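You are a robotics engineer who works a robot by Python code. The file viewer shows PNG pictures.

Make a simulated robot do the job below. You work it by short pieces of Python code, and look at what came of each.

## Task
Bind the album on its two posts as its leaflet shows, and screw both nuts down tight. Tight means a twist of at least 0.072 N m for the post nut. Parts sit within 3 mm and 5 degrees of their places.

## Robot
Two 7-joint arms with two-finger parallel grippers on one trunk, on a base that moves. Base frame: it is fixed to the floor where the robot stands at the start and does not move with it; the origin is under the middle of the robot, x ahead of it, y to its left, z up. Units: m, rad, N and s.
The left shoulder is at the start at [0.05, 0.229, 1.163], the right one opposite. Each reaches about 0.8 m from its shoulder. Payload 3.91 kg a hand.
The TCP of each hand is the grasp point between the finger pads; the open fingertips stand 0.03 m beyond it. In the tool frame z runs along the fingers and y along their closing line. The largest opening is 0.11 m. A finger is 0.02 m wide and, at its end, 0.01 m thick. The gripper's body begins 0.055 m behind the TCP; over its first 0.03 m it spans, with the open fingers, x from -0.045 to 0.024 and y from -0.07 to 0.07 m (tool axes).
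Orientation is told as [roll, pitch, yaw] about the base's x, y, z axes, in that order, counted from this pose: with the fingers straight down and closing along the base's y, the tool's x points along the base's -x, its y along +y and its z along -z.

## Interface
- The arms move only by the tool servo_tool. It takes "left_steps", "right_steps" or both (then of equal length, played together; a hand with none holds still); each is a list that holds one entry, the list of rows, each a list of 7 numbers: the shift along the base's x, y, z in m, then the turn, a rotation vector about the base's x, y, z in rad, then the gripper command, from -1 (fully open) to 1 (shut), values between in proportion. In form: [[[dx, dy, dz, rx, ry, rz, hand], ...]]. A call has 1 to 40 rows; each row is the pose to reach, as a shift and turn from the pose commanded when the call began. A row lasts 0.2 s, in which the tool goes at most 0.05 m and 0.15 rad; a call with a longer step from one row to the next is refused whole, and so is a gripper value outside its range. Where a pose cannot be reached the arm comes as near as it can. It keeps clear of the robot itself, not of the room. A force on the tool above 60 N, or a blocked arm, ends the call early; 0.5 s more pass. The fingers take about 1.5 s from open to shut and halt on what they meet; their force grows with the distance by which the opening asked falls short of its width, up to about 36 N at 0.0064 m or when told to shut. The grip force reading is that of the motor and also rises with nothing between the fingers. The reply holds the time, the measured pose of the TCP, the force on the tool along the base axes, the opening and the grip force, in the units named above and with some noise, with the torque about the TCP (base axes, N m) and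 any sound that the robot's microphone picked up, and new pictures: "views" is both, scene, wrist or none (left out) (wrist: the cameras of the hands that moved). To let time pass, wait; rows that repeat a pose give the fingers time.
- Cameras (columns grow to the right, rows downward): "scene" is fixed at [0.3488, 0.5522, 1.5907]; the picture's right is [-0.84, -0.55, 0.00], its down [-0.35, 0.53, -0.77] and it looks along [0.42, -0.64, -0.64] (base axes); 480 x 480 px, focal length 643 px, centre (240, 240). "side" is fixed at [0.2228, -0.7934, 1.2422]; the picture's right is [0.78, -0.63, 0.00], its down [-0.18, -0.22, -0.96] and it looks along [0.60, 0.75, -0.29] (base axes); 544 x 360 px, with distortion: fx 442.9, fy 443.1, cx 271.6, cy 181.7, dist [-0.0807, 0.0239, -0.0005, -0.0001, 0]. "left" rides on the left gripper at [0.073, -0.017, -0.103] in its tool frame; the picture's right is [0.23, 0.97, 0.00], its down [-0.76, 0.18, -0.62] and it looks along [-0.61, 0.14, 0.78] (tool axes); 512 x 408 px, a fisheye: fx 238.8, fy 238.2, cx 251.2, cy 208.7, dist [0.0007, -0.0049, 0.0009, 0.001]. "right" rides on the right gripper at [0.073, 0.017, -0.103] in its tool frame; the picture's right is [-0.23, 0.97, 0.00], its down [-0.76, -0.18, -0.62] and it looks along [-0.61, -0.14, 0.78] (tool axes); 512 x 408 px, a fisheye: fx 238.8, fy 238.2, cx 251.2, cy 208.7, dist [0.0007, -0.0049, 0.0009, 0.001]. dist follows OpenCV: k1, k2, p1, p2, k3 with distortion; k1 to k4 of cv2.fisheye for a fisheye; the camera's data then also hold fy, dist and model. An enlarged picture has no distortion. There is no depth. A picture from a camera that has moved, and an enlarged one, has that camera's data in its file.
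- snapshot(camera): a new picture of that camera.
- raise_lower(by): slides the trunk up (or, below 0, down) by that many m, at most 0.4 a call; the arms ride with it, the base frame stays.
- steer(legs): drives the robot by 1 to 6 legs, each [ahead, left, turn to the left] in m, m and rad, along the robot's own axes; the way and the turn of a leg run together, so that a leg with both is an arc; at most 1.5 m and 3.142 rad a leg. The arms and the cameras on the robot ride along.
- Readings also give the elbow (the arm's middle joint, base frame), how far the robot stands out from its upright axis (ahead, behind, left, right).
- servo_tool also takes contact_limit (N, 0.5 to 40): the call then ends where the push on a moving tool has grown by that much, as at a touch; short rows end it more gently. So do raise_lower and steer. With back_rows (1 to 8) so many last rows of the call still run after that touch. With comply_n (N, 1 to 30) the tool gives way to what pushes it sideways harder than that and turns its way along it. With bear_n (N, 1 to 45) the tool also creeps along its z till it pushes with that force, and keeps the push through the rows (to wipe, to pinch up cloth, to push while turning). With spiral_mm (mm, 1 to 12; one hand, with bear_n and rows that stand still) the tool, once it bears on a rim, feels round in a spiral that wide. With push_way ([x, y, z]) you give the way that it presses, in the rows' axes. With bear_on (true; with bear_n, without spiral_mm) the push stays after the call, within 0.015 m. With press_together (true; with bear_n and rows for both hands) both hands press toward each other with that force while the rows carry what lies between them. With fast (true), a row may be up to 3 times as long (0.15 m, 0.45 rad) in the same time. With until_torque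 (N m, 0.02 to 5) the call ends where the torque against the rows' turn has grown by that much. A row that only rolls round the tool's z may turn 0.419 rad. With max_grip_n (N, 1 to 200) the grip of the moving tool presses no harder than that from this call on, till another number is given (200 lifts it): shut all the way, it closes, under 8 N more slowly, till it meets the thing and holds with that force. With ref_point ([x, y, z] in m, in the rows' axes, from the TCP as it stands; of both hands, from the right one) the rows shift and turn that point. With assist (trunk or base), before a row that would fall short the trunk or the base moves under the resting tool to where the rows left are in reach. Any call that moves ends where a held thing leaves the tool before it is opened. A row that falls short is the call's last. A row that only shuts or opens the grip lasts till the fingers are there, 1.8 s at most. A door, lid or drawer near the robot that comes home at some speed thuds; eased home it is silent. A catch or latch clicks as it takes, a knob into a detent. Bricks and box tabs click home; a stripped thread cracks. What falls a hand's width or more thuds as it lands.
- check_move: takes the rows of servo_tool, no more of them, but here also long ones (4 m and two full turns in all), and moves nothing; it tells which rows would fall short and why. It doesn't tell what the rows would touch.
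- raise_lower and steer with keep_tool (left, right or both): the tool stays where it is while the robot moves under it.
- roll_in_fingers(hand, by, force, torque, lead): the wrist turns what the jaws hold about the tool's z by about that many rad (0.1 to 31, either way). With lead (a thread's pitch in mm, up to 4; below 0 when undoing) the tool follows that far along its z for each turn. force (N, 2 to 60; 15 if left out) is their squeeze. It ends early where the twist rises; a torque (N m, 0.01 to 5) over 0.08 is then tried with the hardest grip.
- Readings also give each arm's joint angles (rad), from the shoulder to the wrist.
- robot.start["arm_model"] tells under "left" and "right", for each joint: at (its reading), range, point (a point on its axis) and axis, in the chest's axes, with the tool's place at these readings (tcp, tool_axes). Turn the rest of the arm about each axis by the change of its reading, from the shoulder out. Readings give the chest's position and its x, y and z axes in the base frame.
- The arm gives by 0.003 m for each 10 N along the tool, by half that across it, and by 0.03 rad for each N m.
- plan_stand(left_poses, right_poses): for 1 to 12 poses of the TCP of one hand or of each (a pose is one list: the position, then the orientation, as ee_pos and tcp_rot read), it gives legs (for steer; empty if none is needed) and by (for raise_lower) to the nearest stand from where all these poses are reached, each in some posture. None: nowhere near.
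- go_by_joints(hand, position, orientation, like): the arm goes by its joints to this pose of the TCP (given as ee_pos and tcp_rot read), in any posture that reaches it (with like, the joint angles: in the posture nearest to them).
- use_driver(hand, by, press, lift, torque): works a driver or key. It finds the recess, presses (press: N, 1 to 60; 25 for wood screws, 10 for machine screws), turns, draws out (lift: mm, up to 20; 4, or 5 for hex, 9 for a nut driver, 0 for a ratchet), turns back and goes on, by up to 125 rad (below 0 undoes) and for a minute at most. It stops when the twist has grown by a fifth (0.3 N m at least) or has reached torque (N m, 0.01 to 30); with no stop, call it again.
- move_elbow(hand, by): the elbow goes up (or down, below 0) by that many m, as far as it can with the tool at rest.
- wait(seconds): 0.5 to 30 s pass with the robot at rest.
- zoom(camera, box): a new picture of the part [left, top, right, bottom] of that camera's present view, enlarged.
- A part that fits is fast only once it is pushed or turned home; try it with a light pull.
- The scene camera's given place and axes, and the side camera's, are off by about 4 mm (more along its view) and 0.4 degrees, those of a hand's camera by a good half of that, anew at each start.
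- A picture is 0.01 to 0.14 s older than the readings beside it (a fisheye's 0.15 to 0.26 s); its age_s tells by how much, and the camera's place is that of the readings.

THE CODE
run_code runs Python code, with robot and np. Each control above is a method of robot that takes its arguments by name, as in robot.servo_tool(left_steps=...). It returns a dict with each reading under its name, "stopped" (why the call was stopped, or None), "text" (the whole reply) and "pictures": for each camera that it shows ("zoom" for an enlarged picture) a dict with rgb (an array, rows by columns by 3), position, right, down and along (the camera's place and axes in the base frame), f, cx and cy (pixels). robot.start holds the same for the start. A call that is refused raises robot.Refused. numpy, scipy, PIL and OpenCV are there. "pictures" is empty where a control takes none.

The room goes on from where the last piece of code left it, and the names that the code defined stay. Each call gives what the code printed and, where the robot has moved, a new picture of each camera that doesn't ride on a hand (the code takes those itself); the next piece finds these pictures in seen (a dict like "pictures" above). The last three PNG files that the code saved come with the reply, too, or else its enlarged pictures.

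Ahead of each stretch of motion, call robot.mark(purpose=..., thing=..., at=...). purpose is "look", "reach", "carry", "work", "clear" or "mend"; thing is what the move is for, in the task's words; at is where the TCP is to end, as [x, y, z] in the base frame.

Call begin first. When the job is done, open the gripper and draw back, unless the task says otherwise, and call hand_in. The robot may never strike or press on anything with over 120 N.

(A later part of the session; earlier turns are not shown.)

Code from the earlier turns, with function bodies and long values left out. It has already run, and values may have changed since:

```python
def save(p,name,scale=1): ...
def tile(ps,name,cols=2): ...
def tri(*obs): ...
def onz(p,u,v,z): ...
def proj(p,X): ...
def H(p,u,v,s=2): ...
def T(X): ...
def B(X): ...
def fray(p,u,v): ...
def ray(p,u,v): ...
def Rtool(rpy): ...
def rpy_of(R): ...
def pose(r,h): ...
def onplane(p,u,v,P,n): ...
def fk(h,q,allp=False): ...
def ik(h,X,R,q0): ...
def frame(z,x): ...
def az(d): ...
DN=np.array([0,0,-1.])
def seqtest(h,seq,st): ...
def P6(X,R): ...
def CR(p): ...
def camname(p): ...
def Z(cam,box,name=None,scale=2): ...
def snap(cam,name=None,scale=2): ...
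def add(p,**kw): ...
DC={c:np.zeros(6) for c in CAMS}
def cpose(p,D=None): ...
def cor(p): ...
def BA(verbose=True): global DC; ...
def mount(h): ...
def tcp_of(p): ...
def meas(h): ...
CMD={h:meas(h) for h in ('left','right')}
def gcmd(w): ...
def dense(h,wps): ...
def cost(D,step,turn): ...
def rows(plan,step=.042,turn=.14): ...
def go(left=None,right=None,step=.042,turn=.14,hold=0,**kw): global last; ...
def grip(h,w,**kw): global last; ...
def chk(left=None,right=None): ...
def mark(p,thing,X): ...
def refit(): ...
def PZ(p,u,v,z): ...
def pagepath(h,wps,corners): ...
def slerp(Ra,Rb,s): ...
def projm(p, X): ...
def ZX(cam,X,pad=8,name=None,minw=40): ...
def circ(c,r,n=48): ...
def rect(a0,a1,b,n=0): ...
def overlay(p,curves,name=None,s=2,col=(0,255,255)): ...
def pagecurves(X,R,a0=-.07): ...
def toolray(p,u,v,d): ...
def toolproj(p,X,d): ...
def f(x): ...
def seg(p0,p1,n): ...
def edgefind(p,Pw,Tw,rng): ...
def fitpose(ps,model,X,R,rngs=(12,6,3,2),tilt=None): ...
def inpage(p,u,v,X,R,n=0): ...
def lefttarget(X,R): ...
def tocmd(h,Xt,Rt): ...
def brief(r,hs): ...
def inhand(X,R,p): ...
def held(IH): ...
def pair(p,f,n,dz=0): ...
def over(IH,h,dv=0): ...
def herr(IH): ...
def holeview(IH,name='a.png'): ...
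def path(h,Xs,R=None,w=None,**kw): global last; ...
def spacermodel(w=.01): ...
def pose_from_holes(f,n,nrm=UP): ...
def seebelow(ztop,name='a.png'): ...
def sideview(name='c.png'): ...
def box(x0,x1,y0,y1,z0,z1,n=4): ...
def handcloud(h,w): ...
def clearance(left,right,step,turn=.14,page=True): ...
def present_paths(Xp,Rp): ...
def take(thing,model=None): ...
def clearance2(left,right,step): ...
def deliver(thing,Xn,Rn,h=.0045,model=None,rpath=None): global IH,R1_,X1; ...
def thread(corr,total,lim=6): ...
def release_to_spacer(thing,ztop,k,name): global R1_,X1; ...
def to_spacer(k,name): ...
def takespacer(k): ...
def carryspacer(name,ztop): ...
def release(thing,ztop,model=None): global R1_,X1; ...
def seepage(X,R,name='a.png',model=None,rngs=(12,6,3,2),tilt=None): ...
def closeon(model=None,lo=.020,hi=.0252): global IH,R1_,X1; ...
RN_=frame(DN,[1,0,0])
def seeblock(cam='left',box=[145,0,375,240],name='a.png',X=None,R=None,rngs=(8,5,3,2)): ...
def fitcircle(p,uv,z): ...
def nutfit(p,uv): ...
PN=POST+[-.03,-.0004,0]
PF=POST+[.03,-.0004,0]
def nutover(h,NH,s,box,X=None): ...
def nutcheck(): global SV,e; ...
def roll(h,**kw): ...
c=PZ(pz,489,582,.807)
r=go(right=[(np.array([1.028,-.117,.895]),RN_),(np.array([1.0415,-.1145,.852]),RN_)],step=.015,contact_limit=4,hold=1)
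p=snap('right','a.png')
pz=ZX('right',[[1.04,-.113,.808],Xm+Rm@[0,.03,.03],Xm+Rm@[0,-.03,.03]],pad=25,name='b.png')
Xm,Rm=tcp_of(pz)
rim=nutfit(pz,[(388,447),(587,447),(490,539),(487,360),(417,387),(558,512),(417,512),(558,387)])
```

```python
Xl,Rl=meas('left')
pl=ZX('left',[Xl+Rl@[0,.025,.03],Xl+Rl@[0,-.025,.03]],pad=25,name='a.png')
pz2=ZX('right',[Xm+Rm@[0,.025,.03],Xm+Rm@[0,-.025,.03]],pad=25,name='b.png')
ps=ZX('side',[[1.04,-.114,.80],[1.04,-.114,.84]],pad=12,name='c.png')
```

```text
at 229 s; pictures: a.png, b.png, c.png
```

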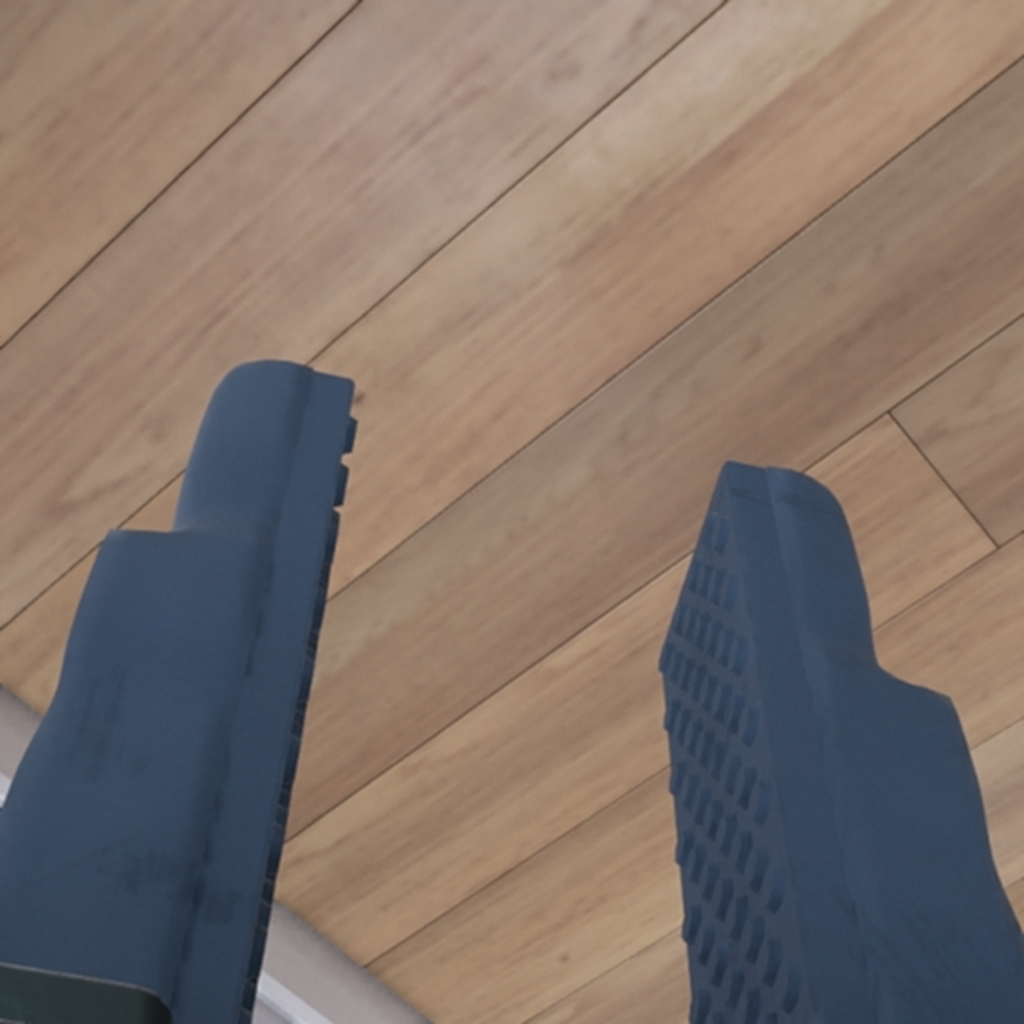

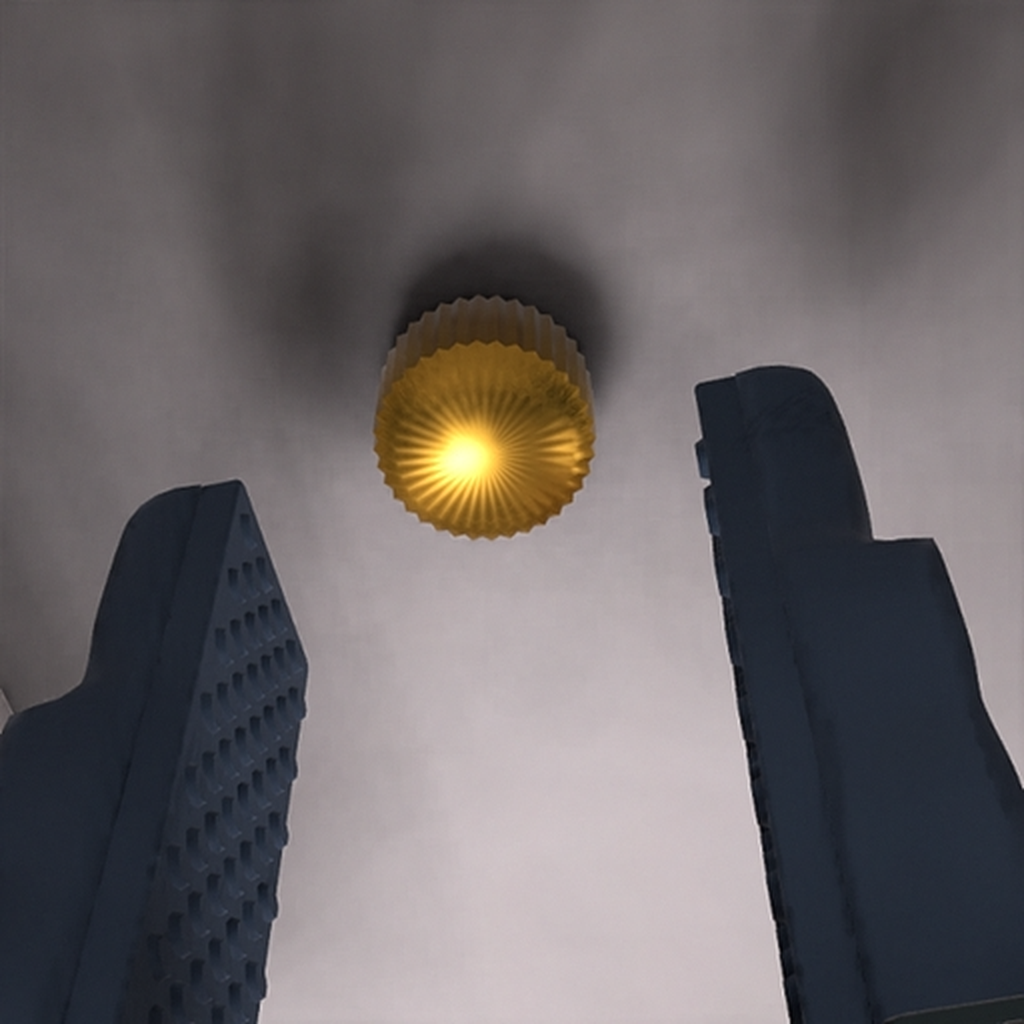

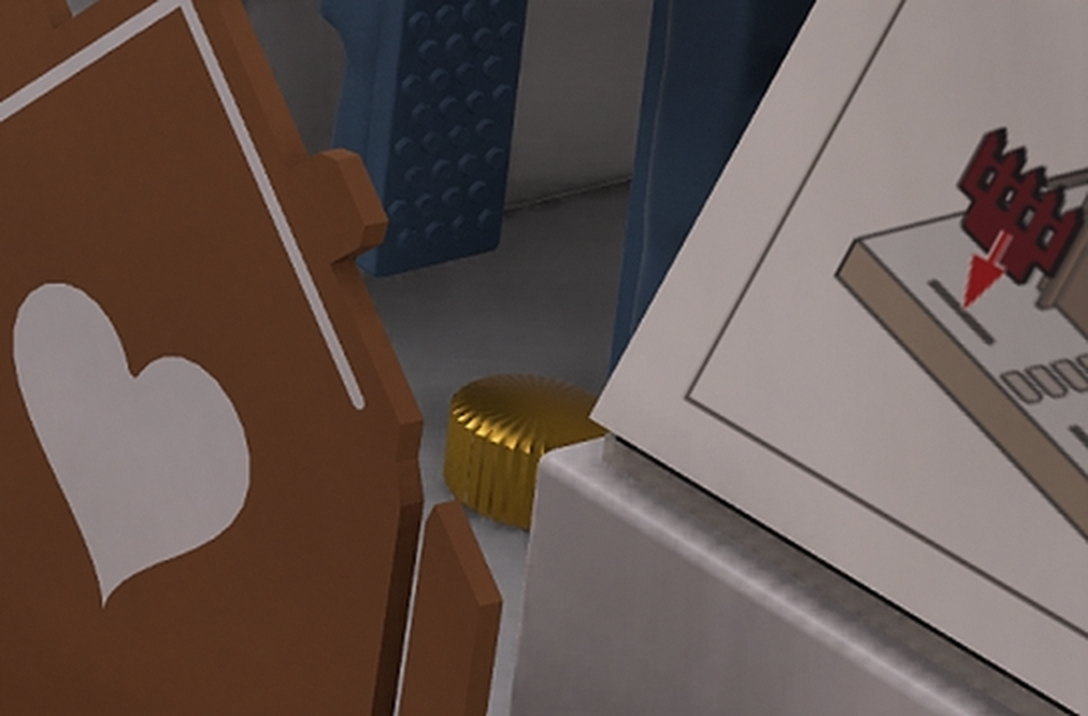

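```python
Xl,Rl=tcp_of(pl)
print([ (Rl.T@(PZ(pl,*uv,Xl[2]-.0315)-Xl)*1e3).round(2) for uv in [(727,461),(659,665),(354,380)]])
# side camera: fingertip (left finger inner face, v = TCP v + .0188) and nut rim centre
def onv(p,u,v,vv):
    a=PZ(p,u,v,.8);b=PZ(p,u,v,.9);return a+(b-a)*(vv-a[1])/(b[1]-a[1])
f1=onv(ps,375,277,Xm[1]+.0188);f2=onv(ps,498,249,Xm[1]+.0188);n=onv(ps,526,416,Xm[1]+.0006)
print(f1,f2,n,((f1+f2)/2-n)*1e3)
```

```text
[array([ 8.83, 15.34, 31.43]), array([-11.58,  15.34,  31.59]), array([  8.86, -15.09,  31.43])]
[ 1.0367 -0.0951  0.8188] [ 1.0563 -0.0951  0.8186] [ 1.0451 -0.1133  0.807 ] [ 1.3688 18.2    11.6848]
at 229 s; pictures: none, as the robot has not moved
```

```python
X0=CMD['right'][0]
r=path('right',[X0+np.array([0.0003,.0005,-.02])*k for k in(.25,.5,.7,.85,.95,1,1)],w=.03,contact_limit=2.5)
Xm,Rm=meas('right')
pz2=ZX('right',[Xm+Rm@[0,.02,.03],Xm+Rm@[0,-.02,.03]],pad=22,name='b.png')
ps=ZX('side',[[1.04,-.114,.80],[1.04,-.114,.84]],pad=12,name='c.png')
pc=ZX('scene',[[1.04,-.114,.80],[1.04,-.114,.83]],pad=12,name='a.png')
```

```text
t 230.7 stopped: None
  > right joints allow a turn about the tool's z of: [2.618, -3.316]
  > stops so far: 1
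  right at [ 1.0413 -0.1153  0.8324] off(mm) [-0.51 -1.28  0.44] rot off [-0.0051  0.0044 -0.0013] F [-0.5 -0.2 -0.1] M [-0.01 -0.    0.03] w 0.03 gf 0.1 q [1.271, 0.707, -1.428, 0.709, -1.682, 1.368, 0.314] elbow [ 0.76 -0.19  1.08]
  trunk [-0.378, 0.125]
at 231 s; pictures: scene, side, b.png, c.png, a.png
```

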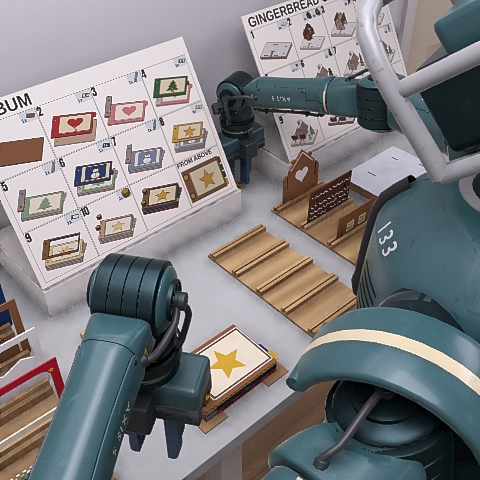

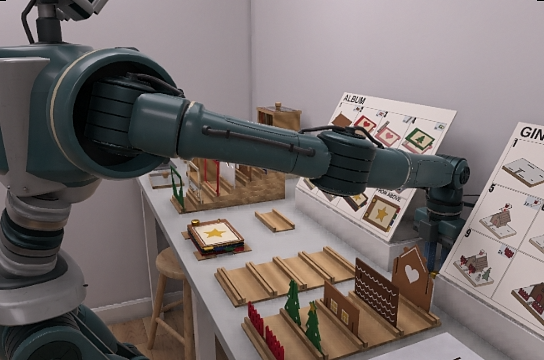

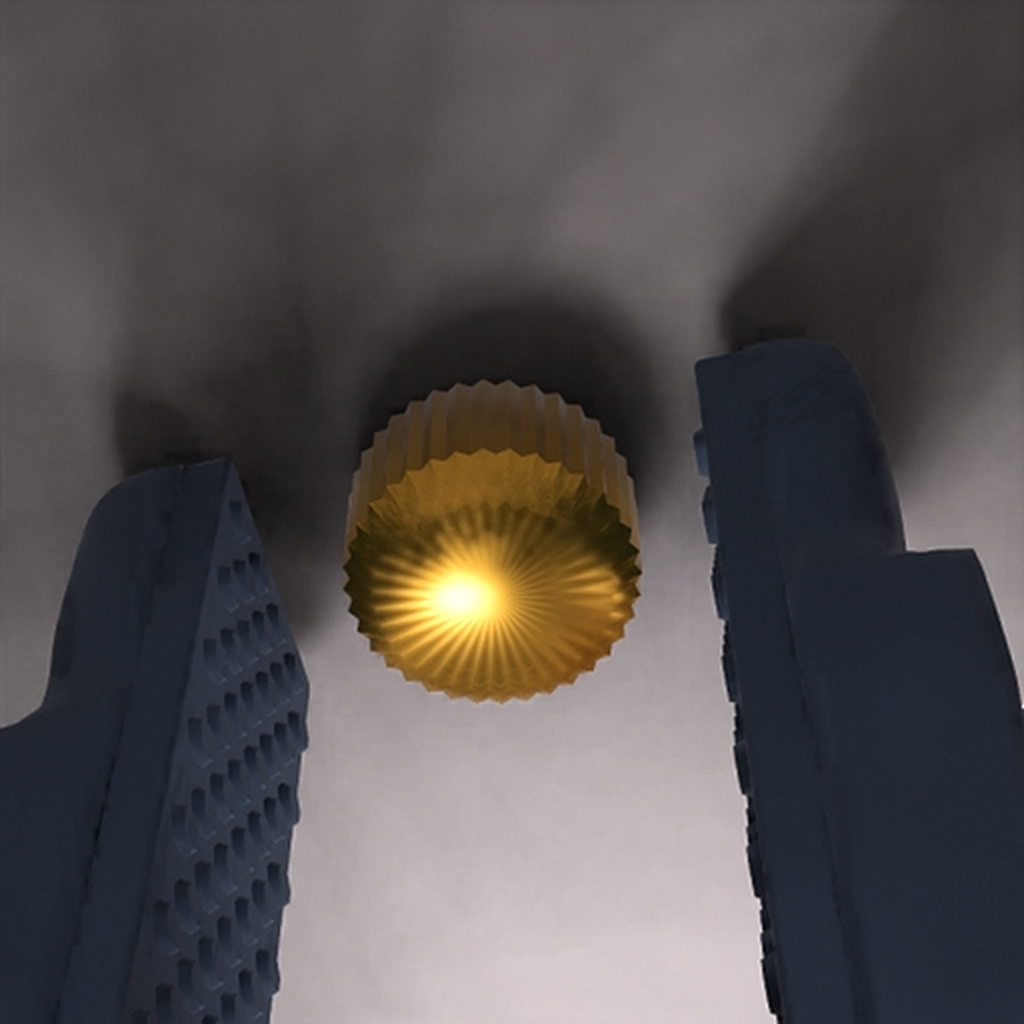

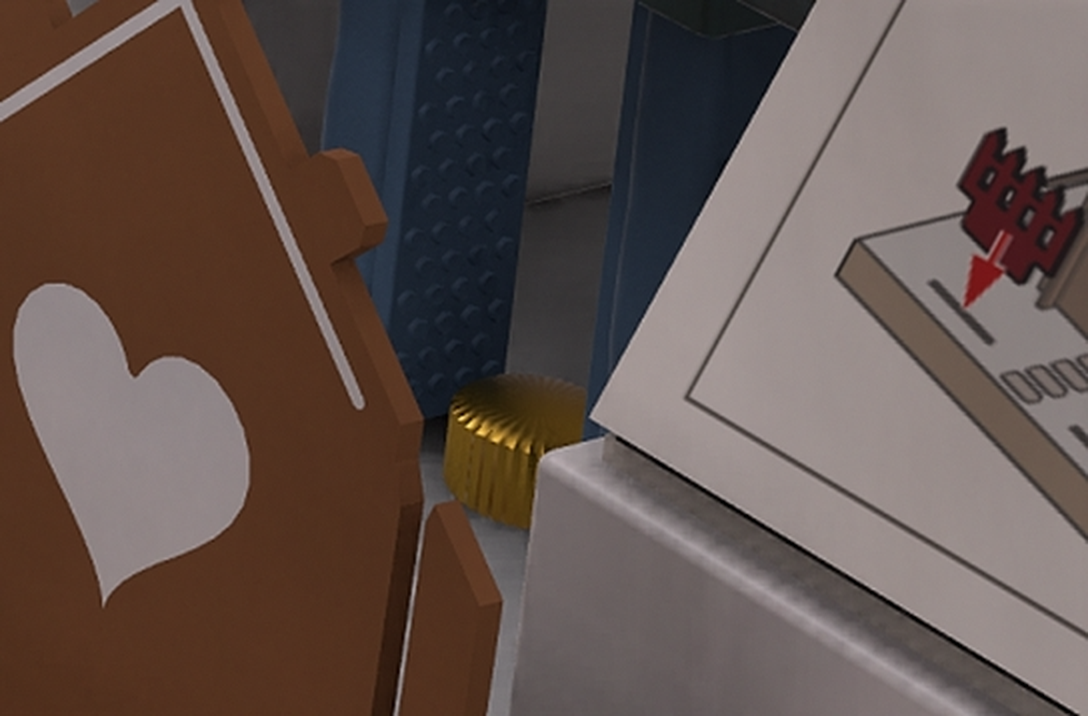

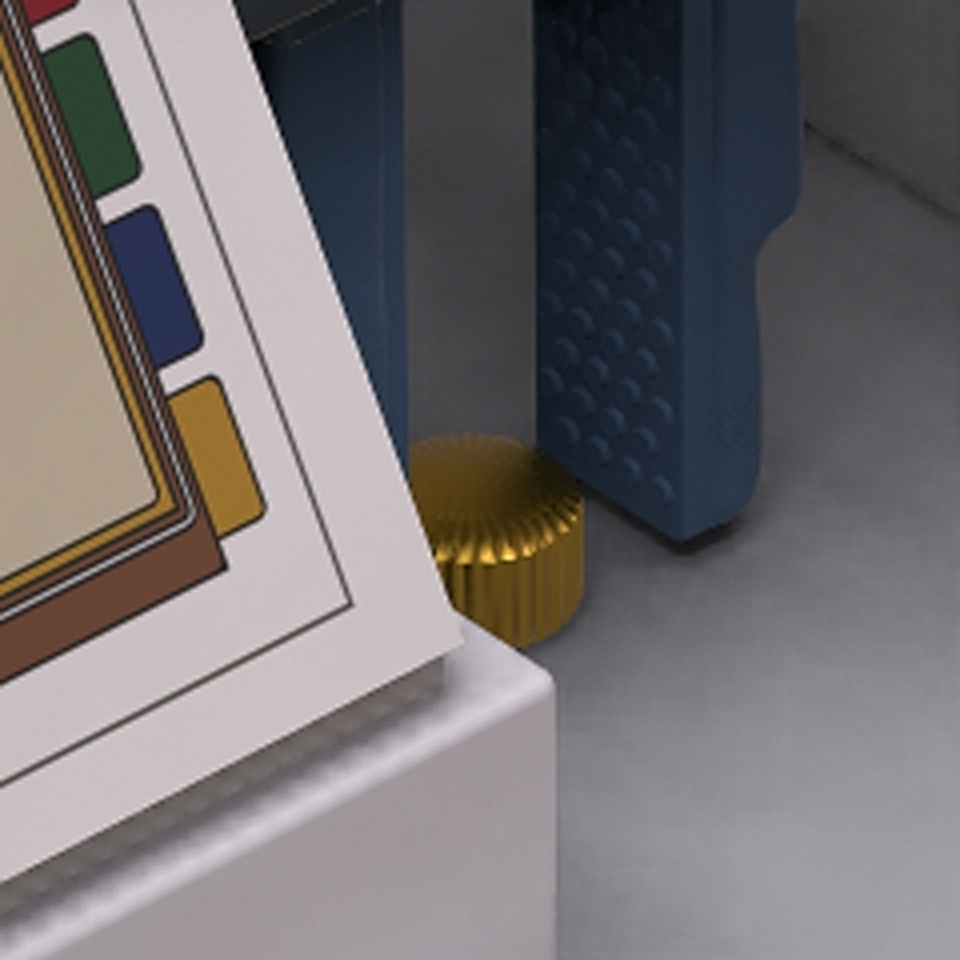

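```python
Xm,Rm=tcp_of(pz2)
for zz in (.030,.031,.032):
    print(zz,[ (Rm.T@(PZ(pz2,*uv,Xm[2]-zz)-Xm)*1e3).round(2) for uv in [(230,458),(309,682),(695,361)]])
rim=nutfit(pz2,[(343,569),(641,571),(501,702),(488,449),(386,484),(600,666),(387,666),(604,496)]);print(rim,Rm.T@(rim-Xm))
overlay(pz2,[circ(rim,.01),circ(rim-[0,0,.01],.01)],'b.png');
# scene camera: right finger inner face corners, nut centre
a=onv(pc,682,542,Xm[1]-.0159);b=onv(pc,537,452,Xm[1]-.0159);print(a,b,(a+b)/2)
for dv in(0,.001,.002):print(onv(pc,480,497,Xm[1]+dv))
```

```text
0.03 [array([  8.87, -17.12,  29.87]), array([ -9.77, -17.  ,  29.96]), array([ 8.74, 14.43, 30.04])]
0.031 [array([  8.36, -17.37,  30.88]), array([-10.41, -17.26,  30.96]), array([ 8.24, 14.41, 31.04])]
0.032 [array([  7.86, -17.63,  31.88]), array([-11.05, -17.51,  31.96]), array([ 7.73, 14.39, 32.04])]
[ 1.0394 -0.1138  0.8071] [-0.0017 -0.0016  0.0254]
[ 1.0311 -0.1312  0.8048] [ 1.0503 -0.1312  0.8045] [ 1.0407 -0.1312  0.8046]
[ 1.0401 -0.1153  0.8123]
[ 1.039  -0.1143  0.8134]
[ 1.0378 -0.1133  0.8144]
at 231 s; pictures: b.png
```

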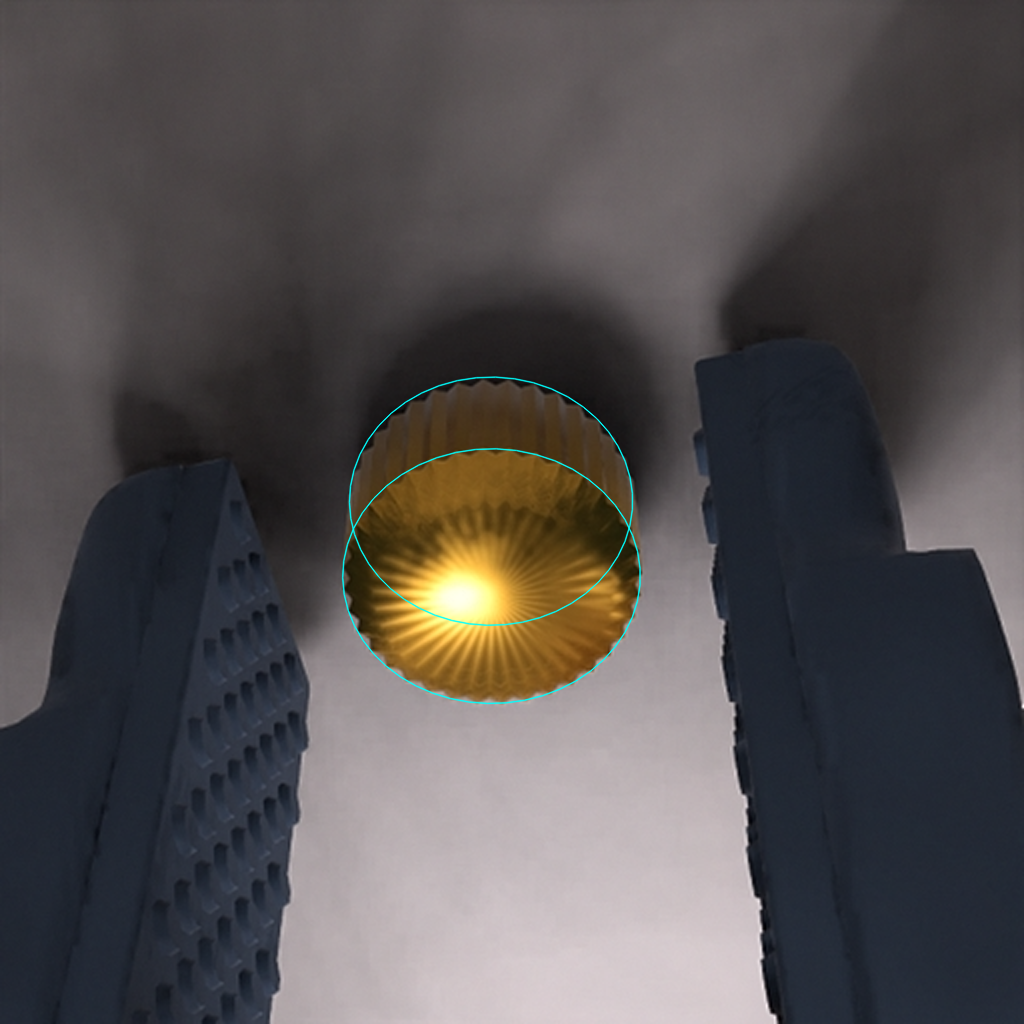

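```python
r=grip('right',0,max_grip_n=20)
print(r['right_grip_width'])
HOV=np.array([PF[0],PF[1],PF[2]+.0345+.02])
w1=[(np.array([1.0415,-.115,.855]),RN_),(np.array([1.028,-.118,.895]),RN_),(np.array([1.0,-.119,.935]),RN_),(np.array([.94,-.112,.972]),RN_),(np.array([.85,-.04,.975]),RN_),(np.array([.76,.14,.95]),RN_),(HOV+[.004,-.025,.03],RN_),(HOV,RN_)]
rw=rows(dict(right=w1),.025);print(len(rw['right_steps'][0]));print(robot.check_move(**rw)['text'])
pz2=ZX('right',[Xm+Rm@[0,.02,.03],Xm+Rm@[0,-.02,.03]],pad=22,name='b.png')
```

```text
t 231.9 stopped: None
  > right joints allow a turn about the tool's z of: [2.618, -3.316]
  > stops so far: 1
  right at [ 1.0412 -0.1151  0.8323] off(mm) [-0.57 -1.1   0.35] rot off [-0.005   0.0045 -0.0011] F [-0.  -1.4 -1. ] M [-0.01 -0.    0.01] w 0.0187 gf 17.2 q [1.271, 0.705, -1.428, 0.709, -1.682, 1.368, 0.314] elbow [ 0.76 -0.19  1.08]
  trunk [-0.378, 0.125]
0.0187
29
every row is in reach
at 232 s; pictures: scene, side, b.png
```

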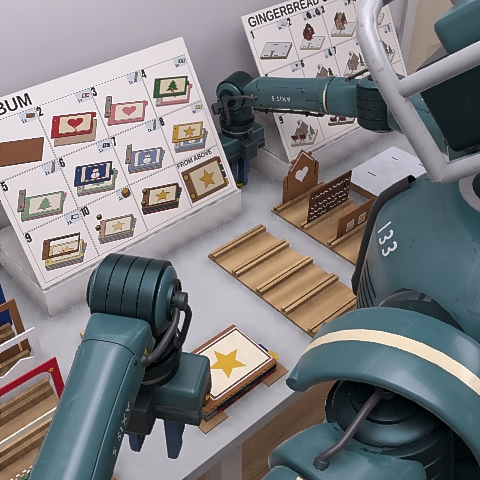

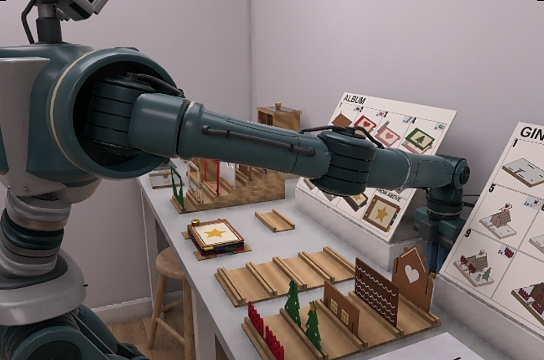

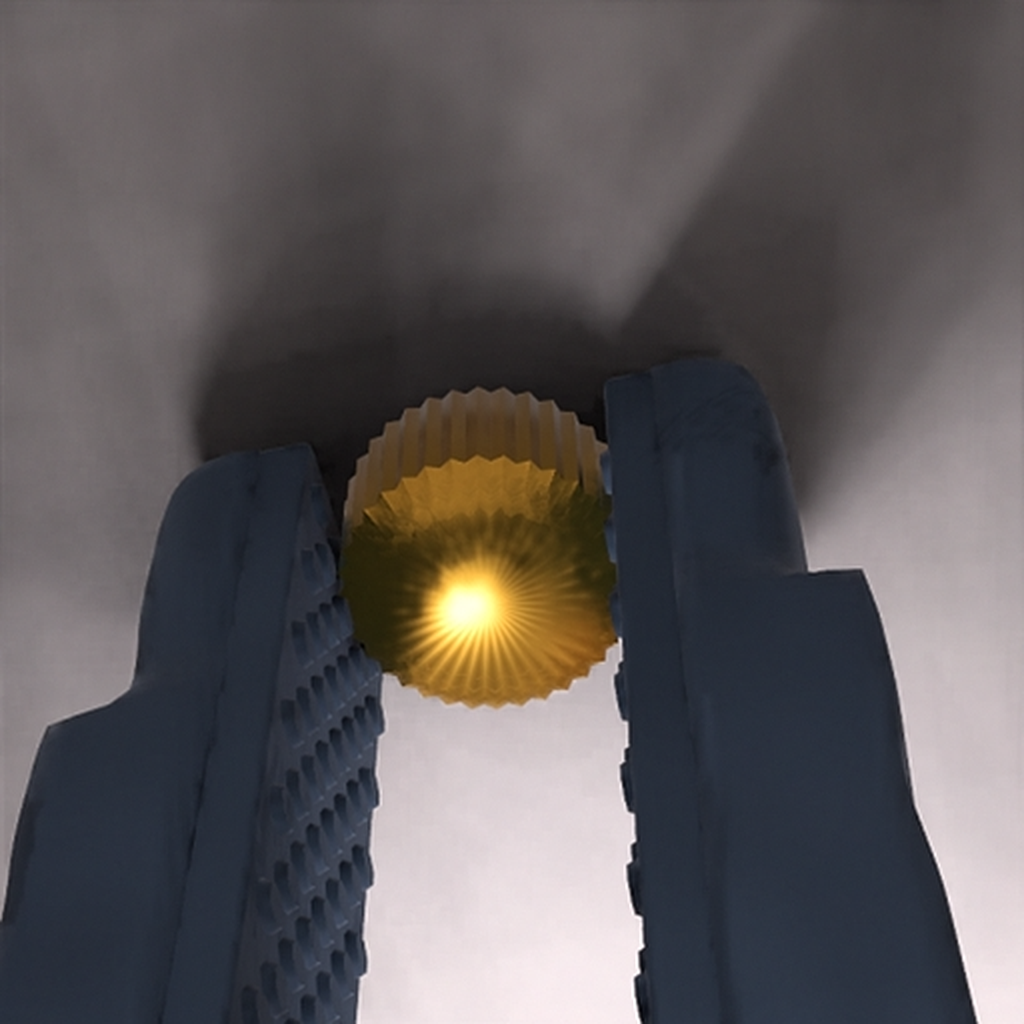

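```python
a=np.radians(20);RF=frame(DN,[np.cos(a),np.sin(a),0])
HOV=np.array([PF[0],PF[1],PF[2]+.0345+.032])
w1=[(np.array([1.0415,-.115,.855]),RN_),(np.array([1.028,-.118,.895]),RN_),(np.array([1.0,-.119,.935]),RN_),(np.array([.94,-.112,.972]),RN_),(np.array([.85,-.04,.975]),RN_),(np.array([.76,.14,.955]),slerp(RN_,RF,.6)),(HOV+[.006,-.03,.022],RF),(HOV,RF)]
rw=rows(dict(right=w1),.025);t=robot.check_move(**rw)['text'];print(t)
if 'every row' in t:
    mark('carry','second post nut',[PF[0],PF[1],PF[2]+.033])
    r=go(right=w1,step=.025,hold=2)
    Xm,Rm=meas('right')
    p=snap('right','a.png')
    pz2=ZX('right',[Xm+Rm@[0,.015,.03],Xm+Rm@[0,-.015,.03],PF],pad=18,name='b.png')
    ps=ZX('side',[PN,PF,PF+[0,0,.05]],pad=12,name='c.png')
```

```text
every row is in reach
t 238.2 stopped: None
  > right joints allow a turn about the tool's z of: [1.571, -4.363]
  > stops so far: 1
  right at [0.7126 0.2969 0.8955] off(mm) [ 0.37 -0.94  0.51] rot off [ 0.0009  0.0029 -0.0022] F [0.3 0.8 0. ] M [-0.01 -0.   -0.02] w 0.0187 gf 17.8 q [1.356, 0.103, -1.562, 1.602, -1.78, 1.562, 1.466] elbow [0.76 0.   1.09]
  trunk [-0.378, 0.125]
at 238 s; pictures: scene, side, a.png, b.png, c.png
```

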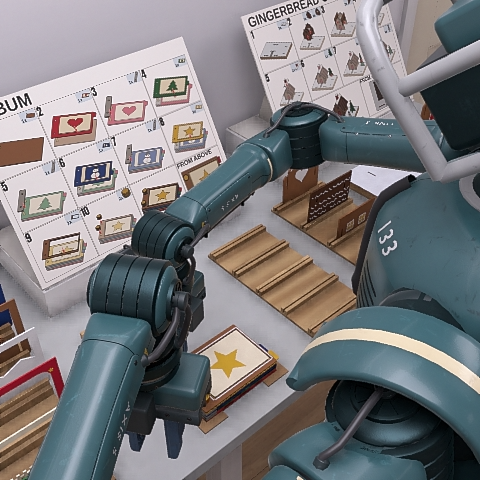

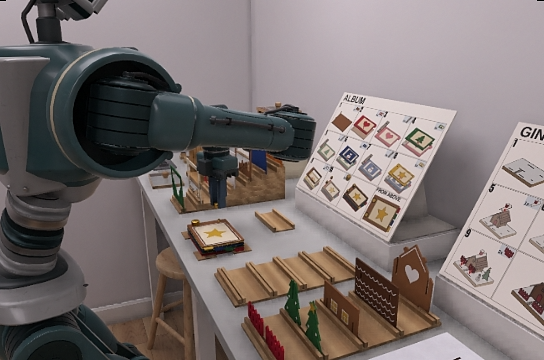

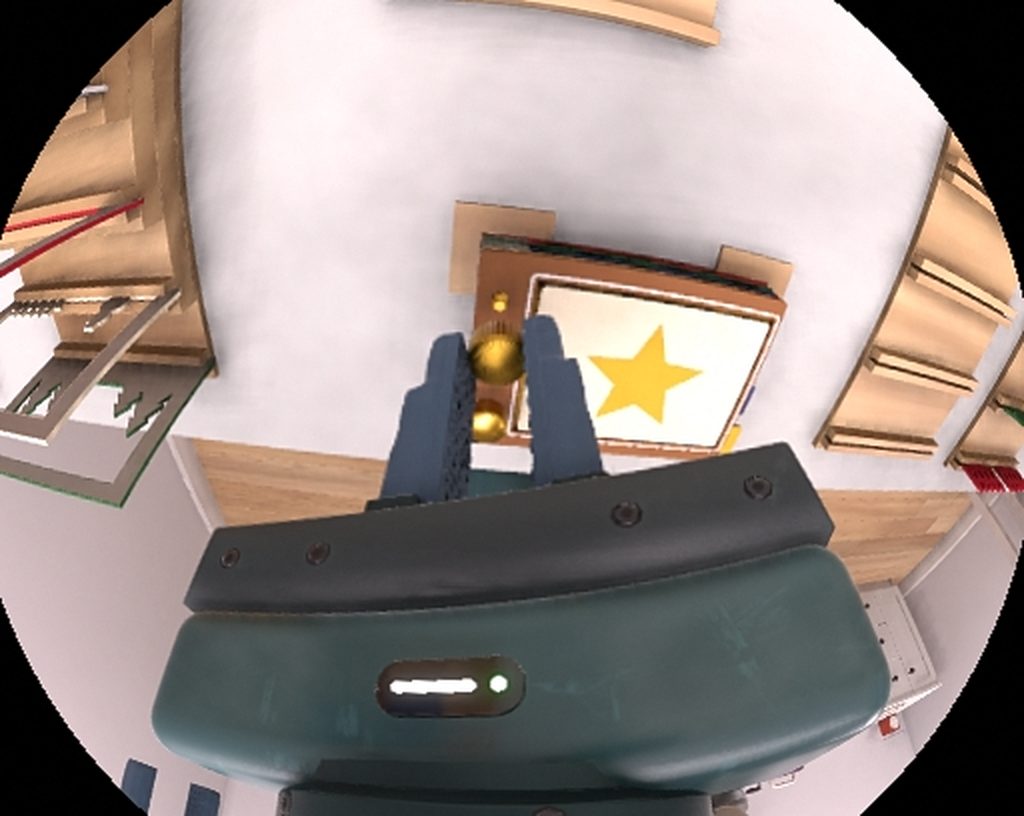

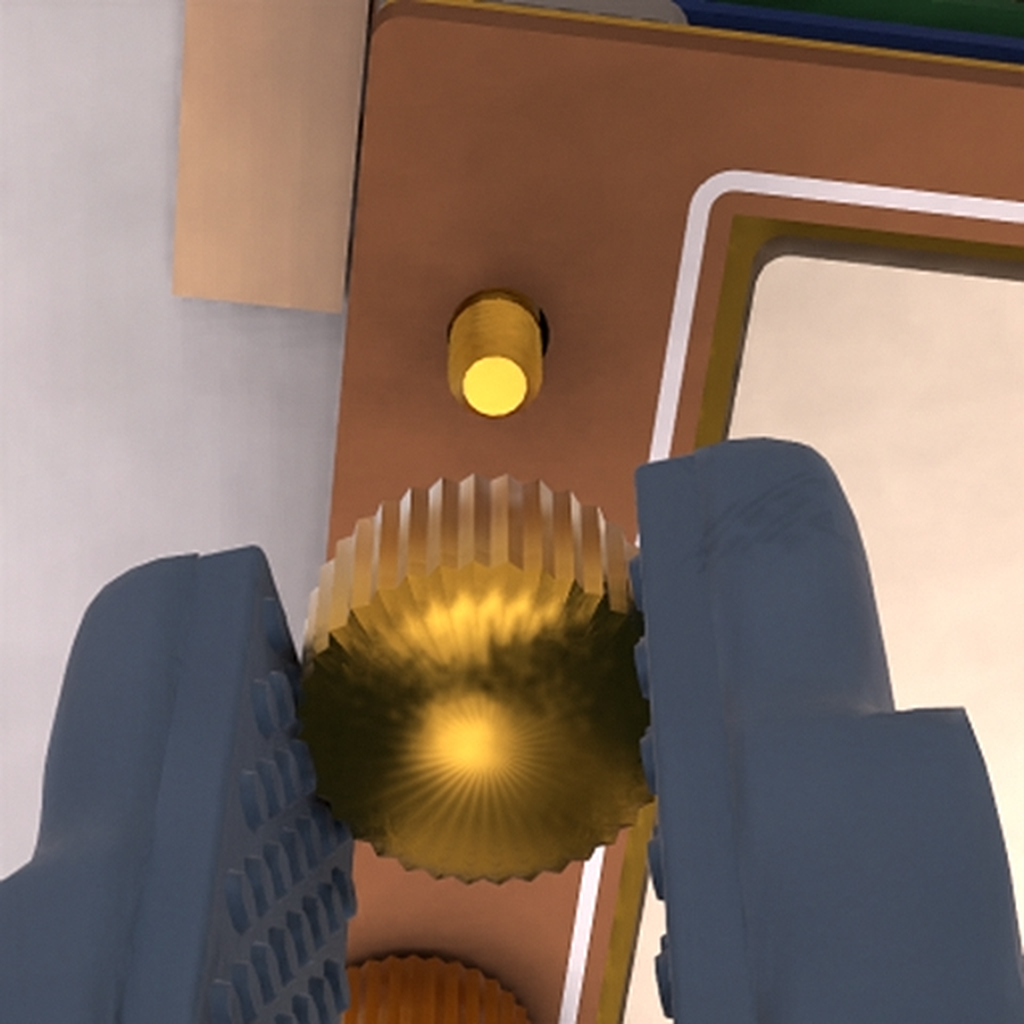

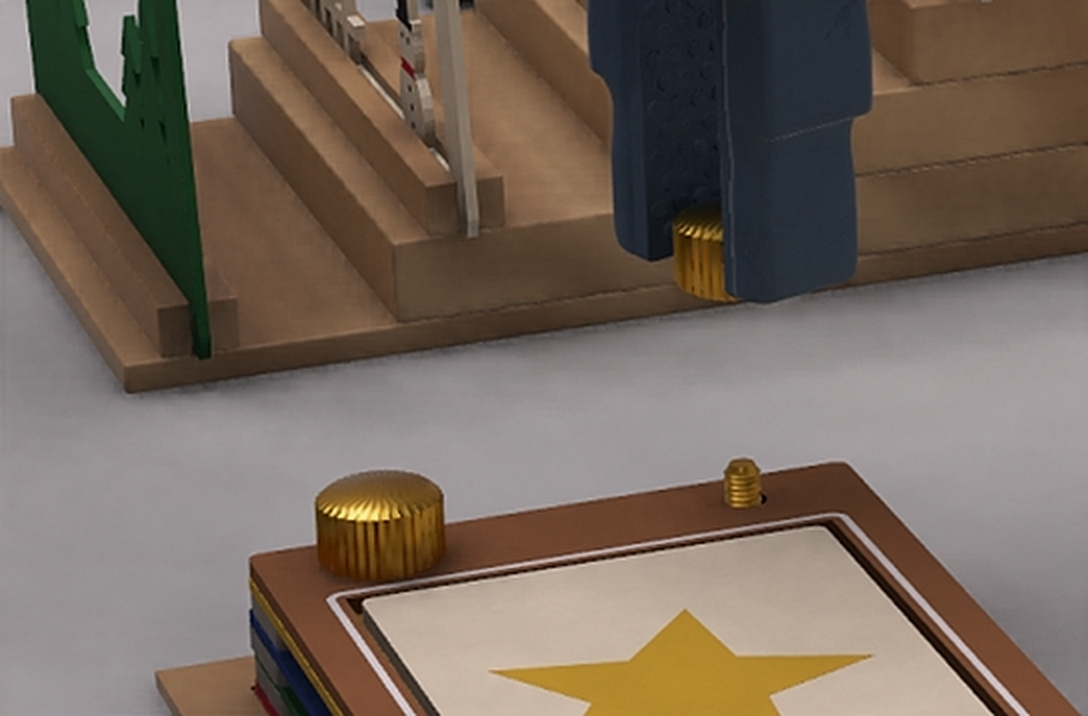

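```python
Xm,Rm=tcp_of(pz2)
rim=nutfit(pz2,[(501,885),(468,884),(381,857),(591,860),(638,822),(472,561),(505,562),(412,573),(570,581),(331,632)]);print(rim,Rm.T@(rim-Xm))
NH2=Rm.T@(rim-Xm)+[0,0,.0095]
overlay(pz2,[circ(rim,.01),circ(Xm+Rm@NH2,.01)],'b.png')
for z in(.827,.8285,.830,.8315):print(PZ(pz2,495,386,z),(Xm+Rm@NH2-PZ(pz2,495,386,z))*1e3)
Pg=PZ(pz2,495,386,.829)
e,pb=nutover('right',NH2,-1,[235,115,405,240],X=Pg+[-.03,-.06,-.0097])
# side camera, anchored on the post top
Ps=onv(ps,742.5,463,.296);print(Ps)
overlay(ps,[circ(Ps,.002),circ(Ps+e,.01),circ(Ps+e+[0,0,.0095],.01),circ(Ps+[-.06,0,-.007],.01),circ(Ps+[-.06,0,.0025],.01)],'c.png');
```

```text
[0.7105 0.2978 0.8713] [-0.0016 -0.0015  0.0242]
[0.709  0.2973 0.827 ] [ 1.4188  0.5409 34.8342]
[0.7097 0.2973 0.8285] [ 0.7102  0.4592 33.3342]
[0.7104 0.2974 0.83  ] [ 0.0017  0.3776 31.8342]
[0.7112 0.2975 0.8315] [-0.7068  0.296  30.3342]
fit pts 101 inliers 97
nut base minus post top mm [-0.2424  0.6409 31.4286] tool z [-0.0029  0.0009 -1.    ] post [0.7107 0.2972 0.8304]
[0.7145 0.296  0.8312]
at 238 s; pictures: b.png, a.png, c.png
```

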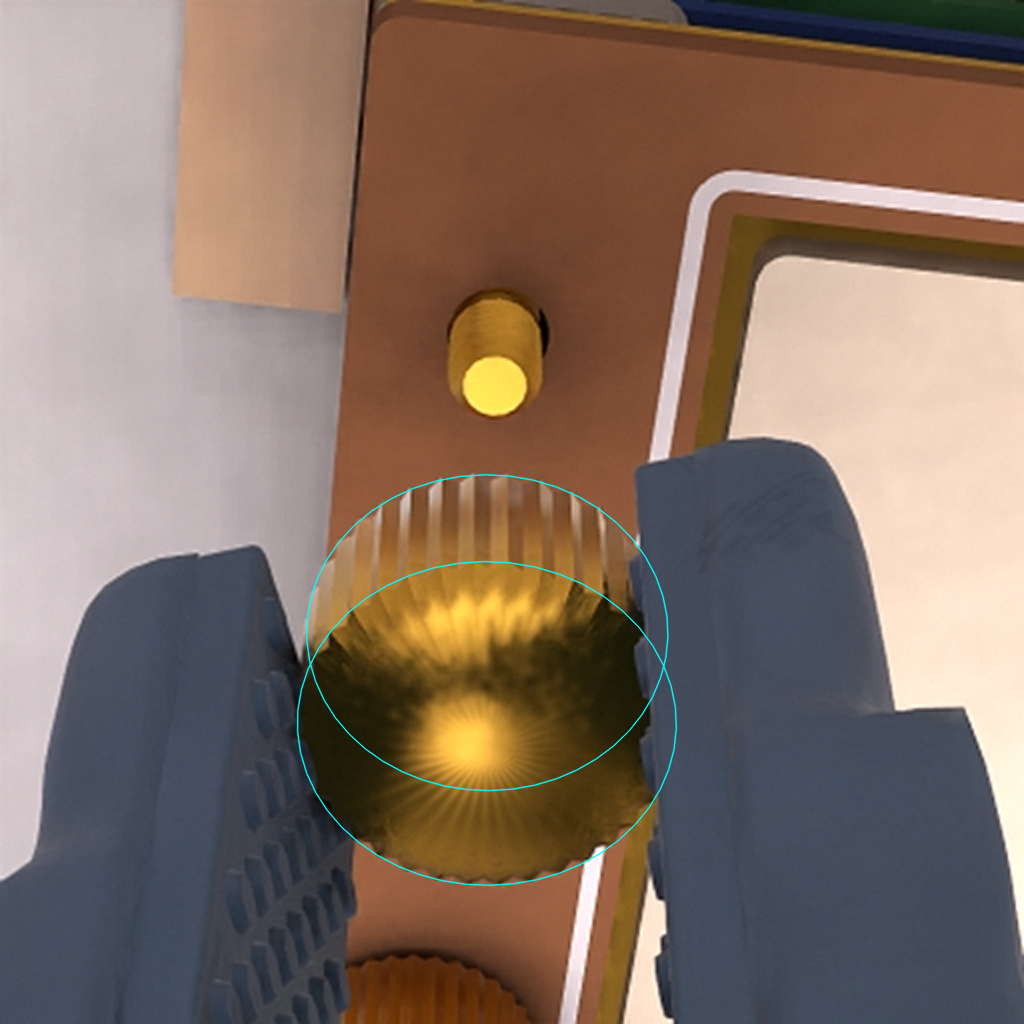

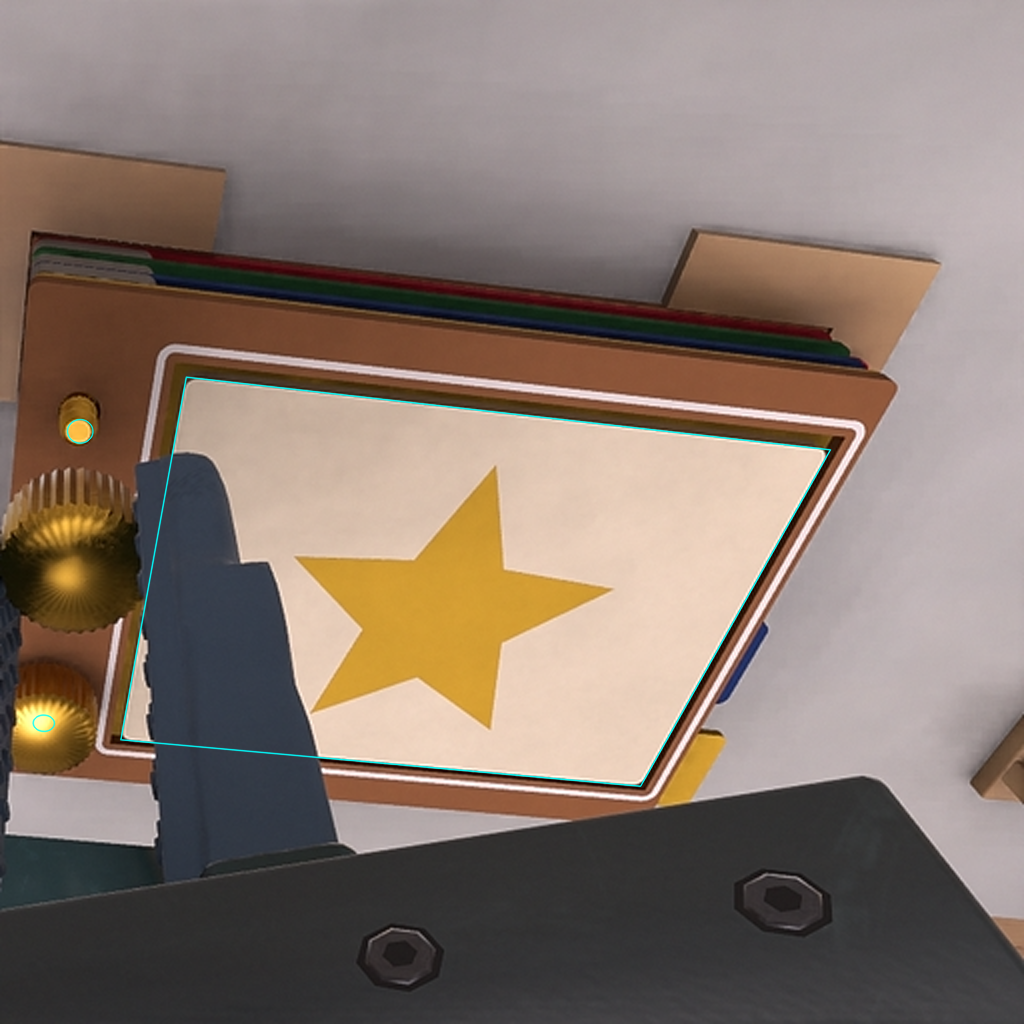

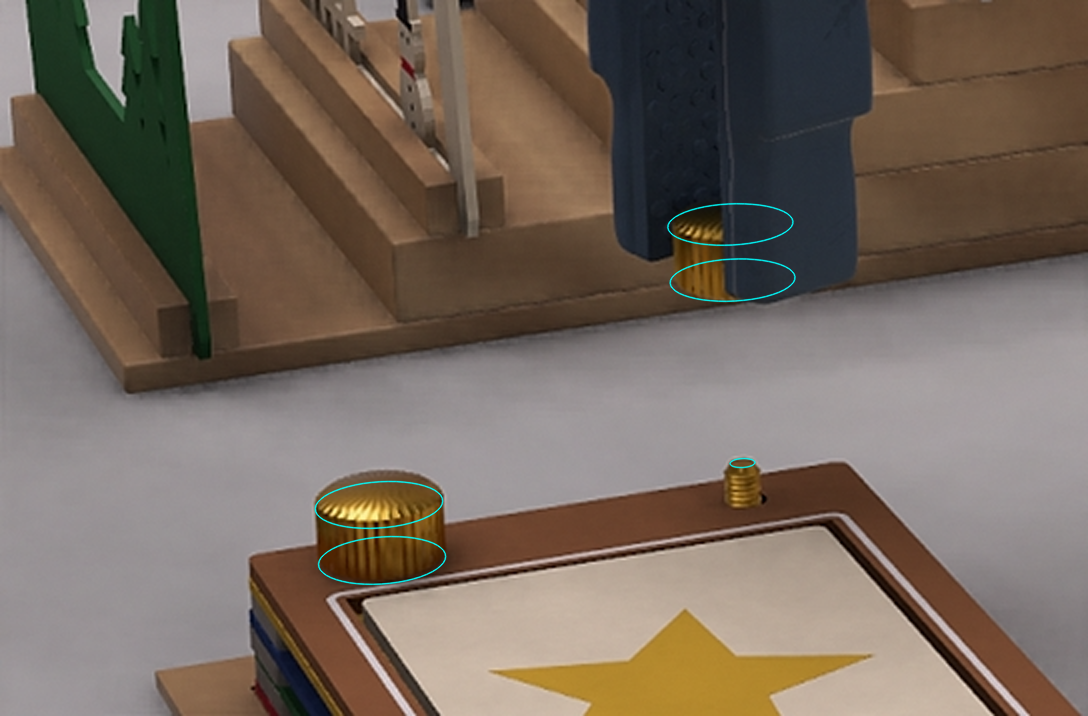

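```python
X0=CMD['right'][0];PR=np.array([0.7107,0.2972,0.8304])
r=path('right',[X0+np.array([-.0003,-.0005,-.0285])*k for k in(.2,.5,.8,.95,1,1,1)])
e,pb=nutover('right',NH2,-1,[230,120,420,250],X=PR+[-.03,-.06,-.0097])
ps=ZX('side',[PF,PF+[0,0,.01]],pad=12,name='c.png')
overlay(ps,[circ(Ps,.002),circ(Ps+e,.01),circ(Ps+e+[0,0,.0095],.01)],'c.png');
```

```text
t 239.7 stopped: None
  > right joints allow a turn about the tool's z of: [1.571, -4.363]
  > stops so far: 1
  right at [0.7117 0.2974 0.8664] off(mm) [-0.24  0.07 -0.1 ] rot off [-0.0024  0.0037 -0.004 ] F [0.4 1.1 0.6] M [ 0.01 -0.01  0.01] w 0.0187 gf 16.6 q [1.312, 0.099, -1.6, 1.574, -1.826, 1.517, 1.454] elbow [0.76 0.   1.08]
  trunk [-0.378, 0.125]
fit pts 71 inliers 67
nut base minus post top mm [-0.1274  0.2747  1.4914] tool z [-0.0037 -0.0024 -1.    ] post [0.7096 0.2979 0.8312]
at 240 s; pictures: scene, side, a.png, c.png
```

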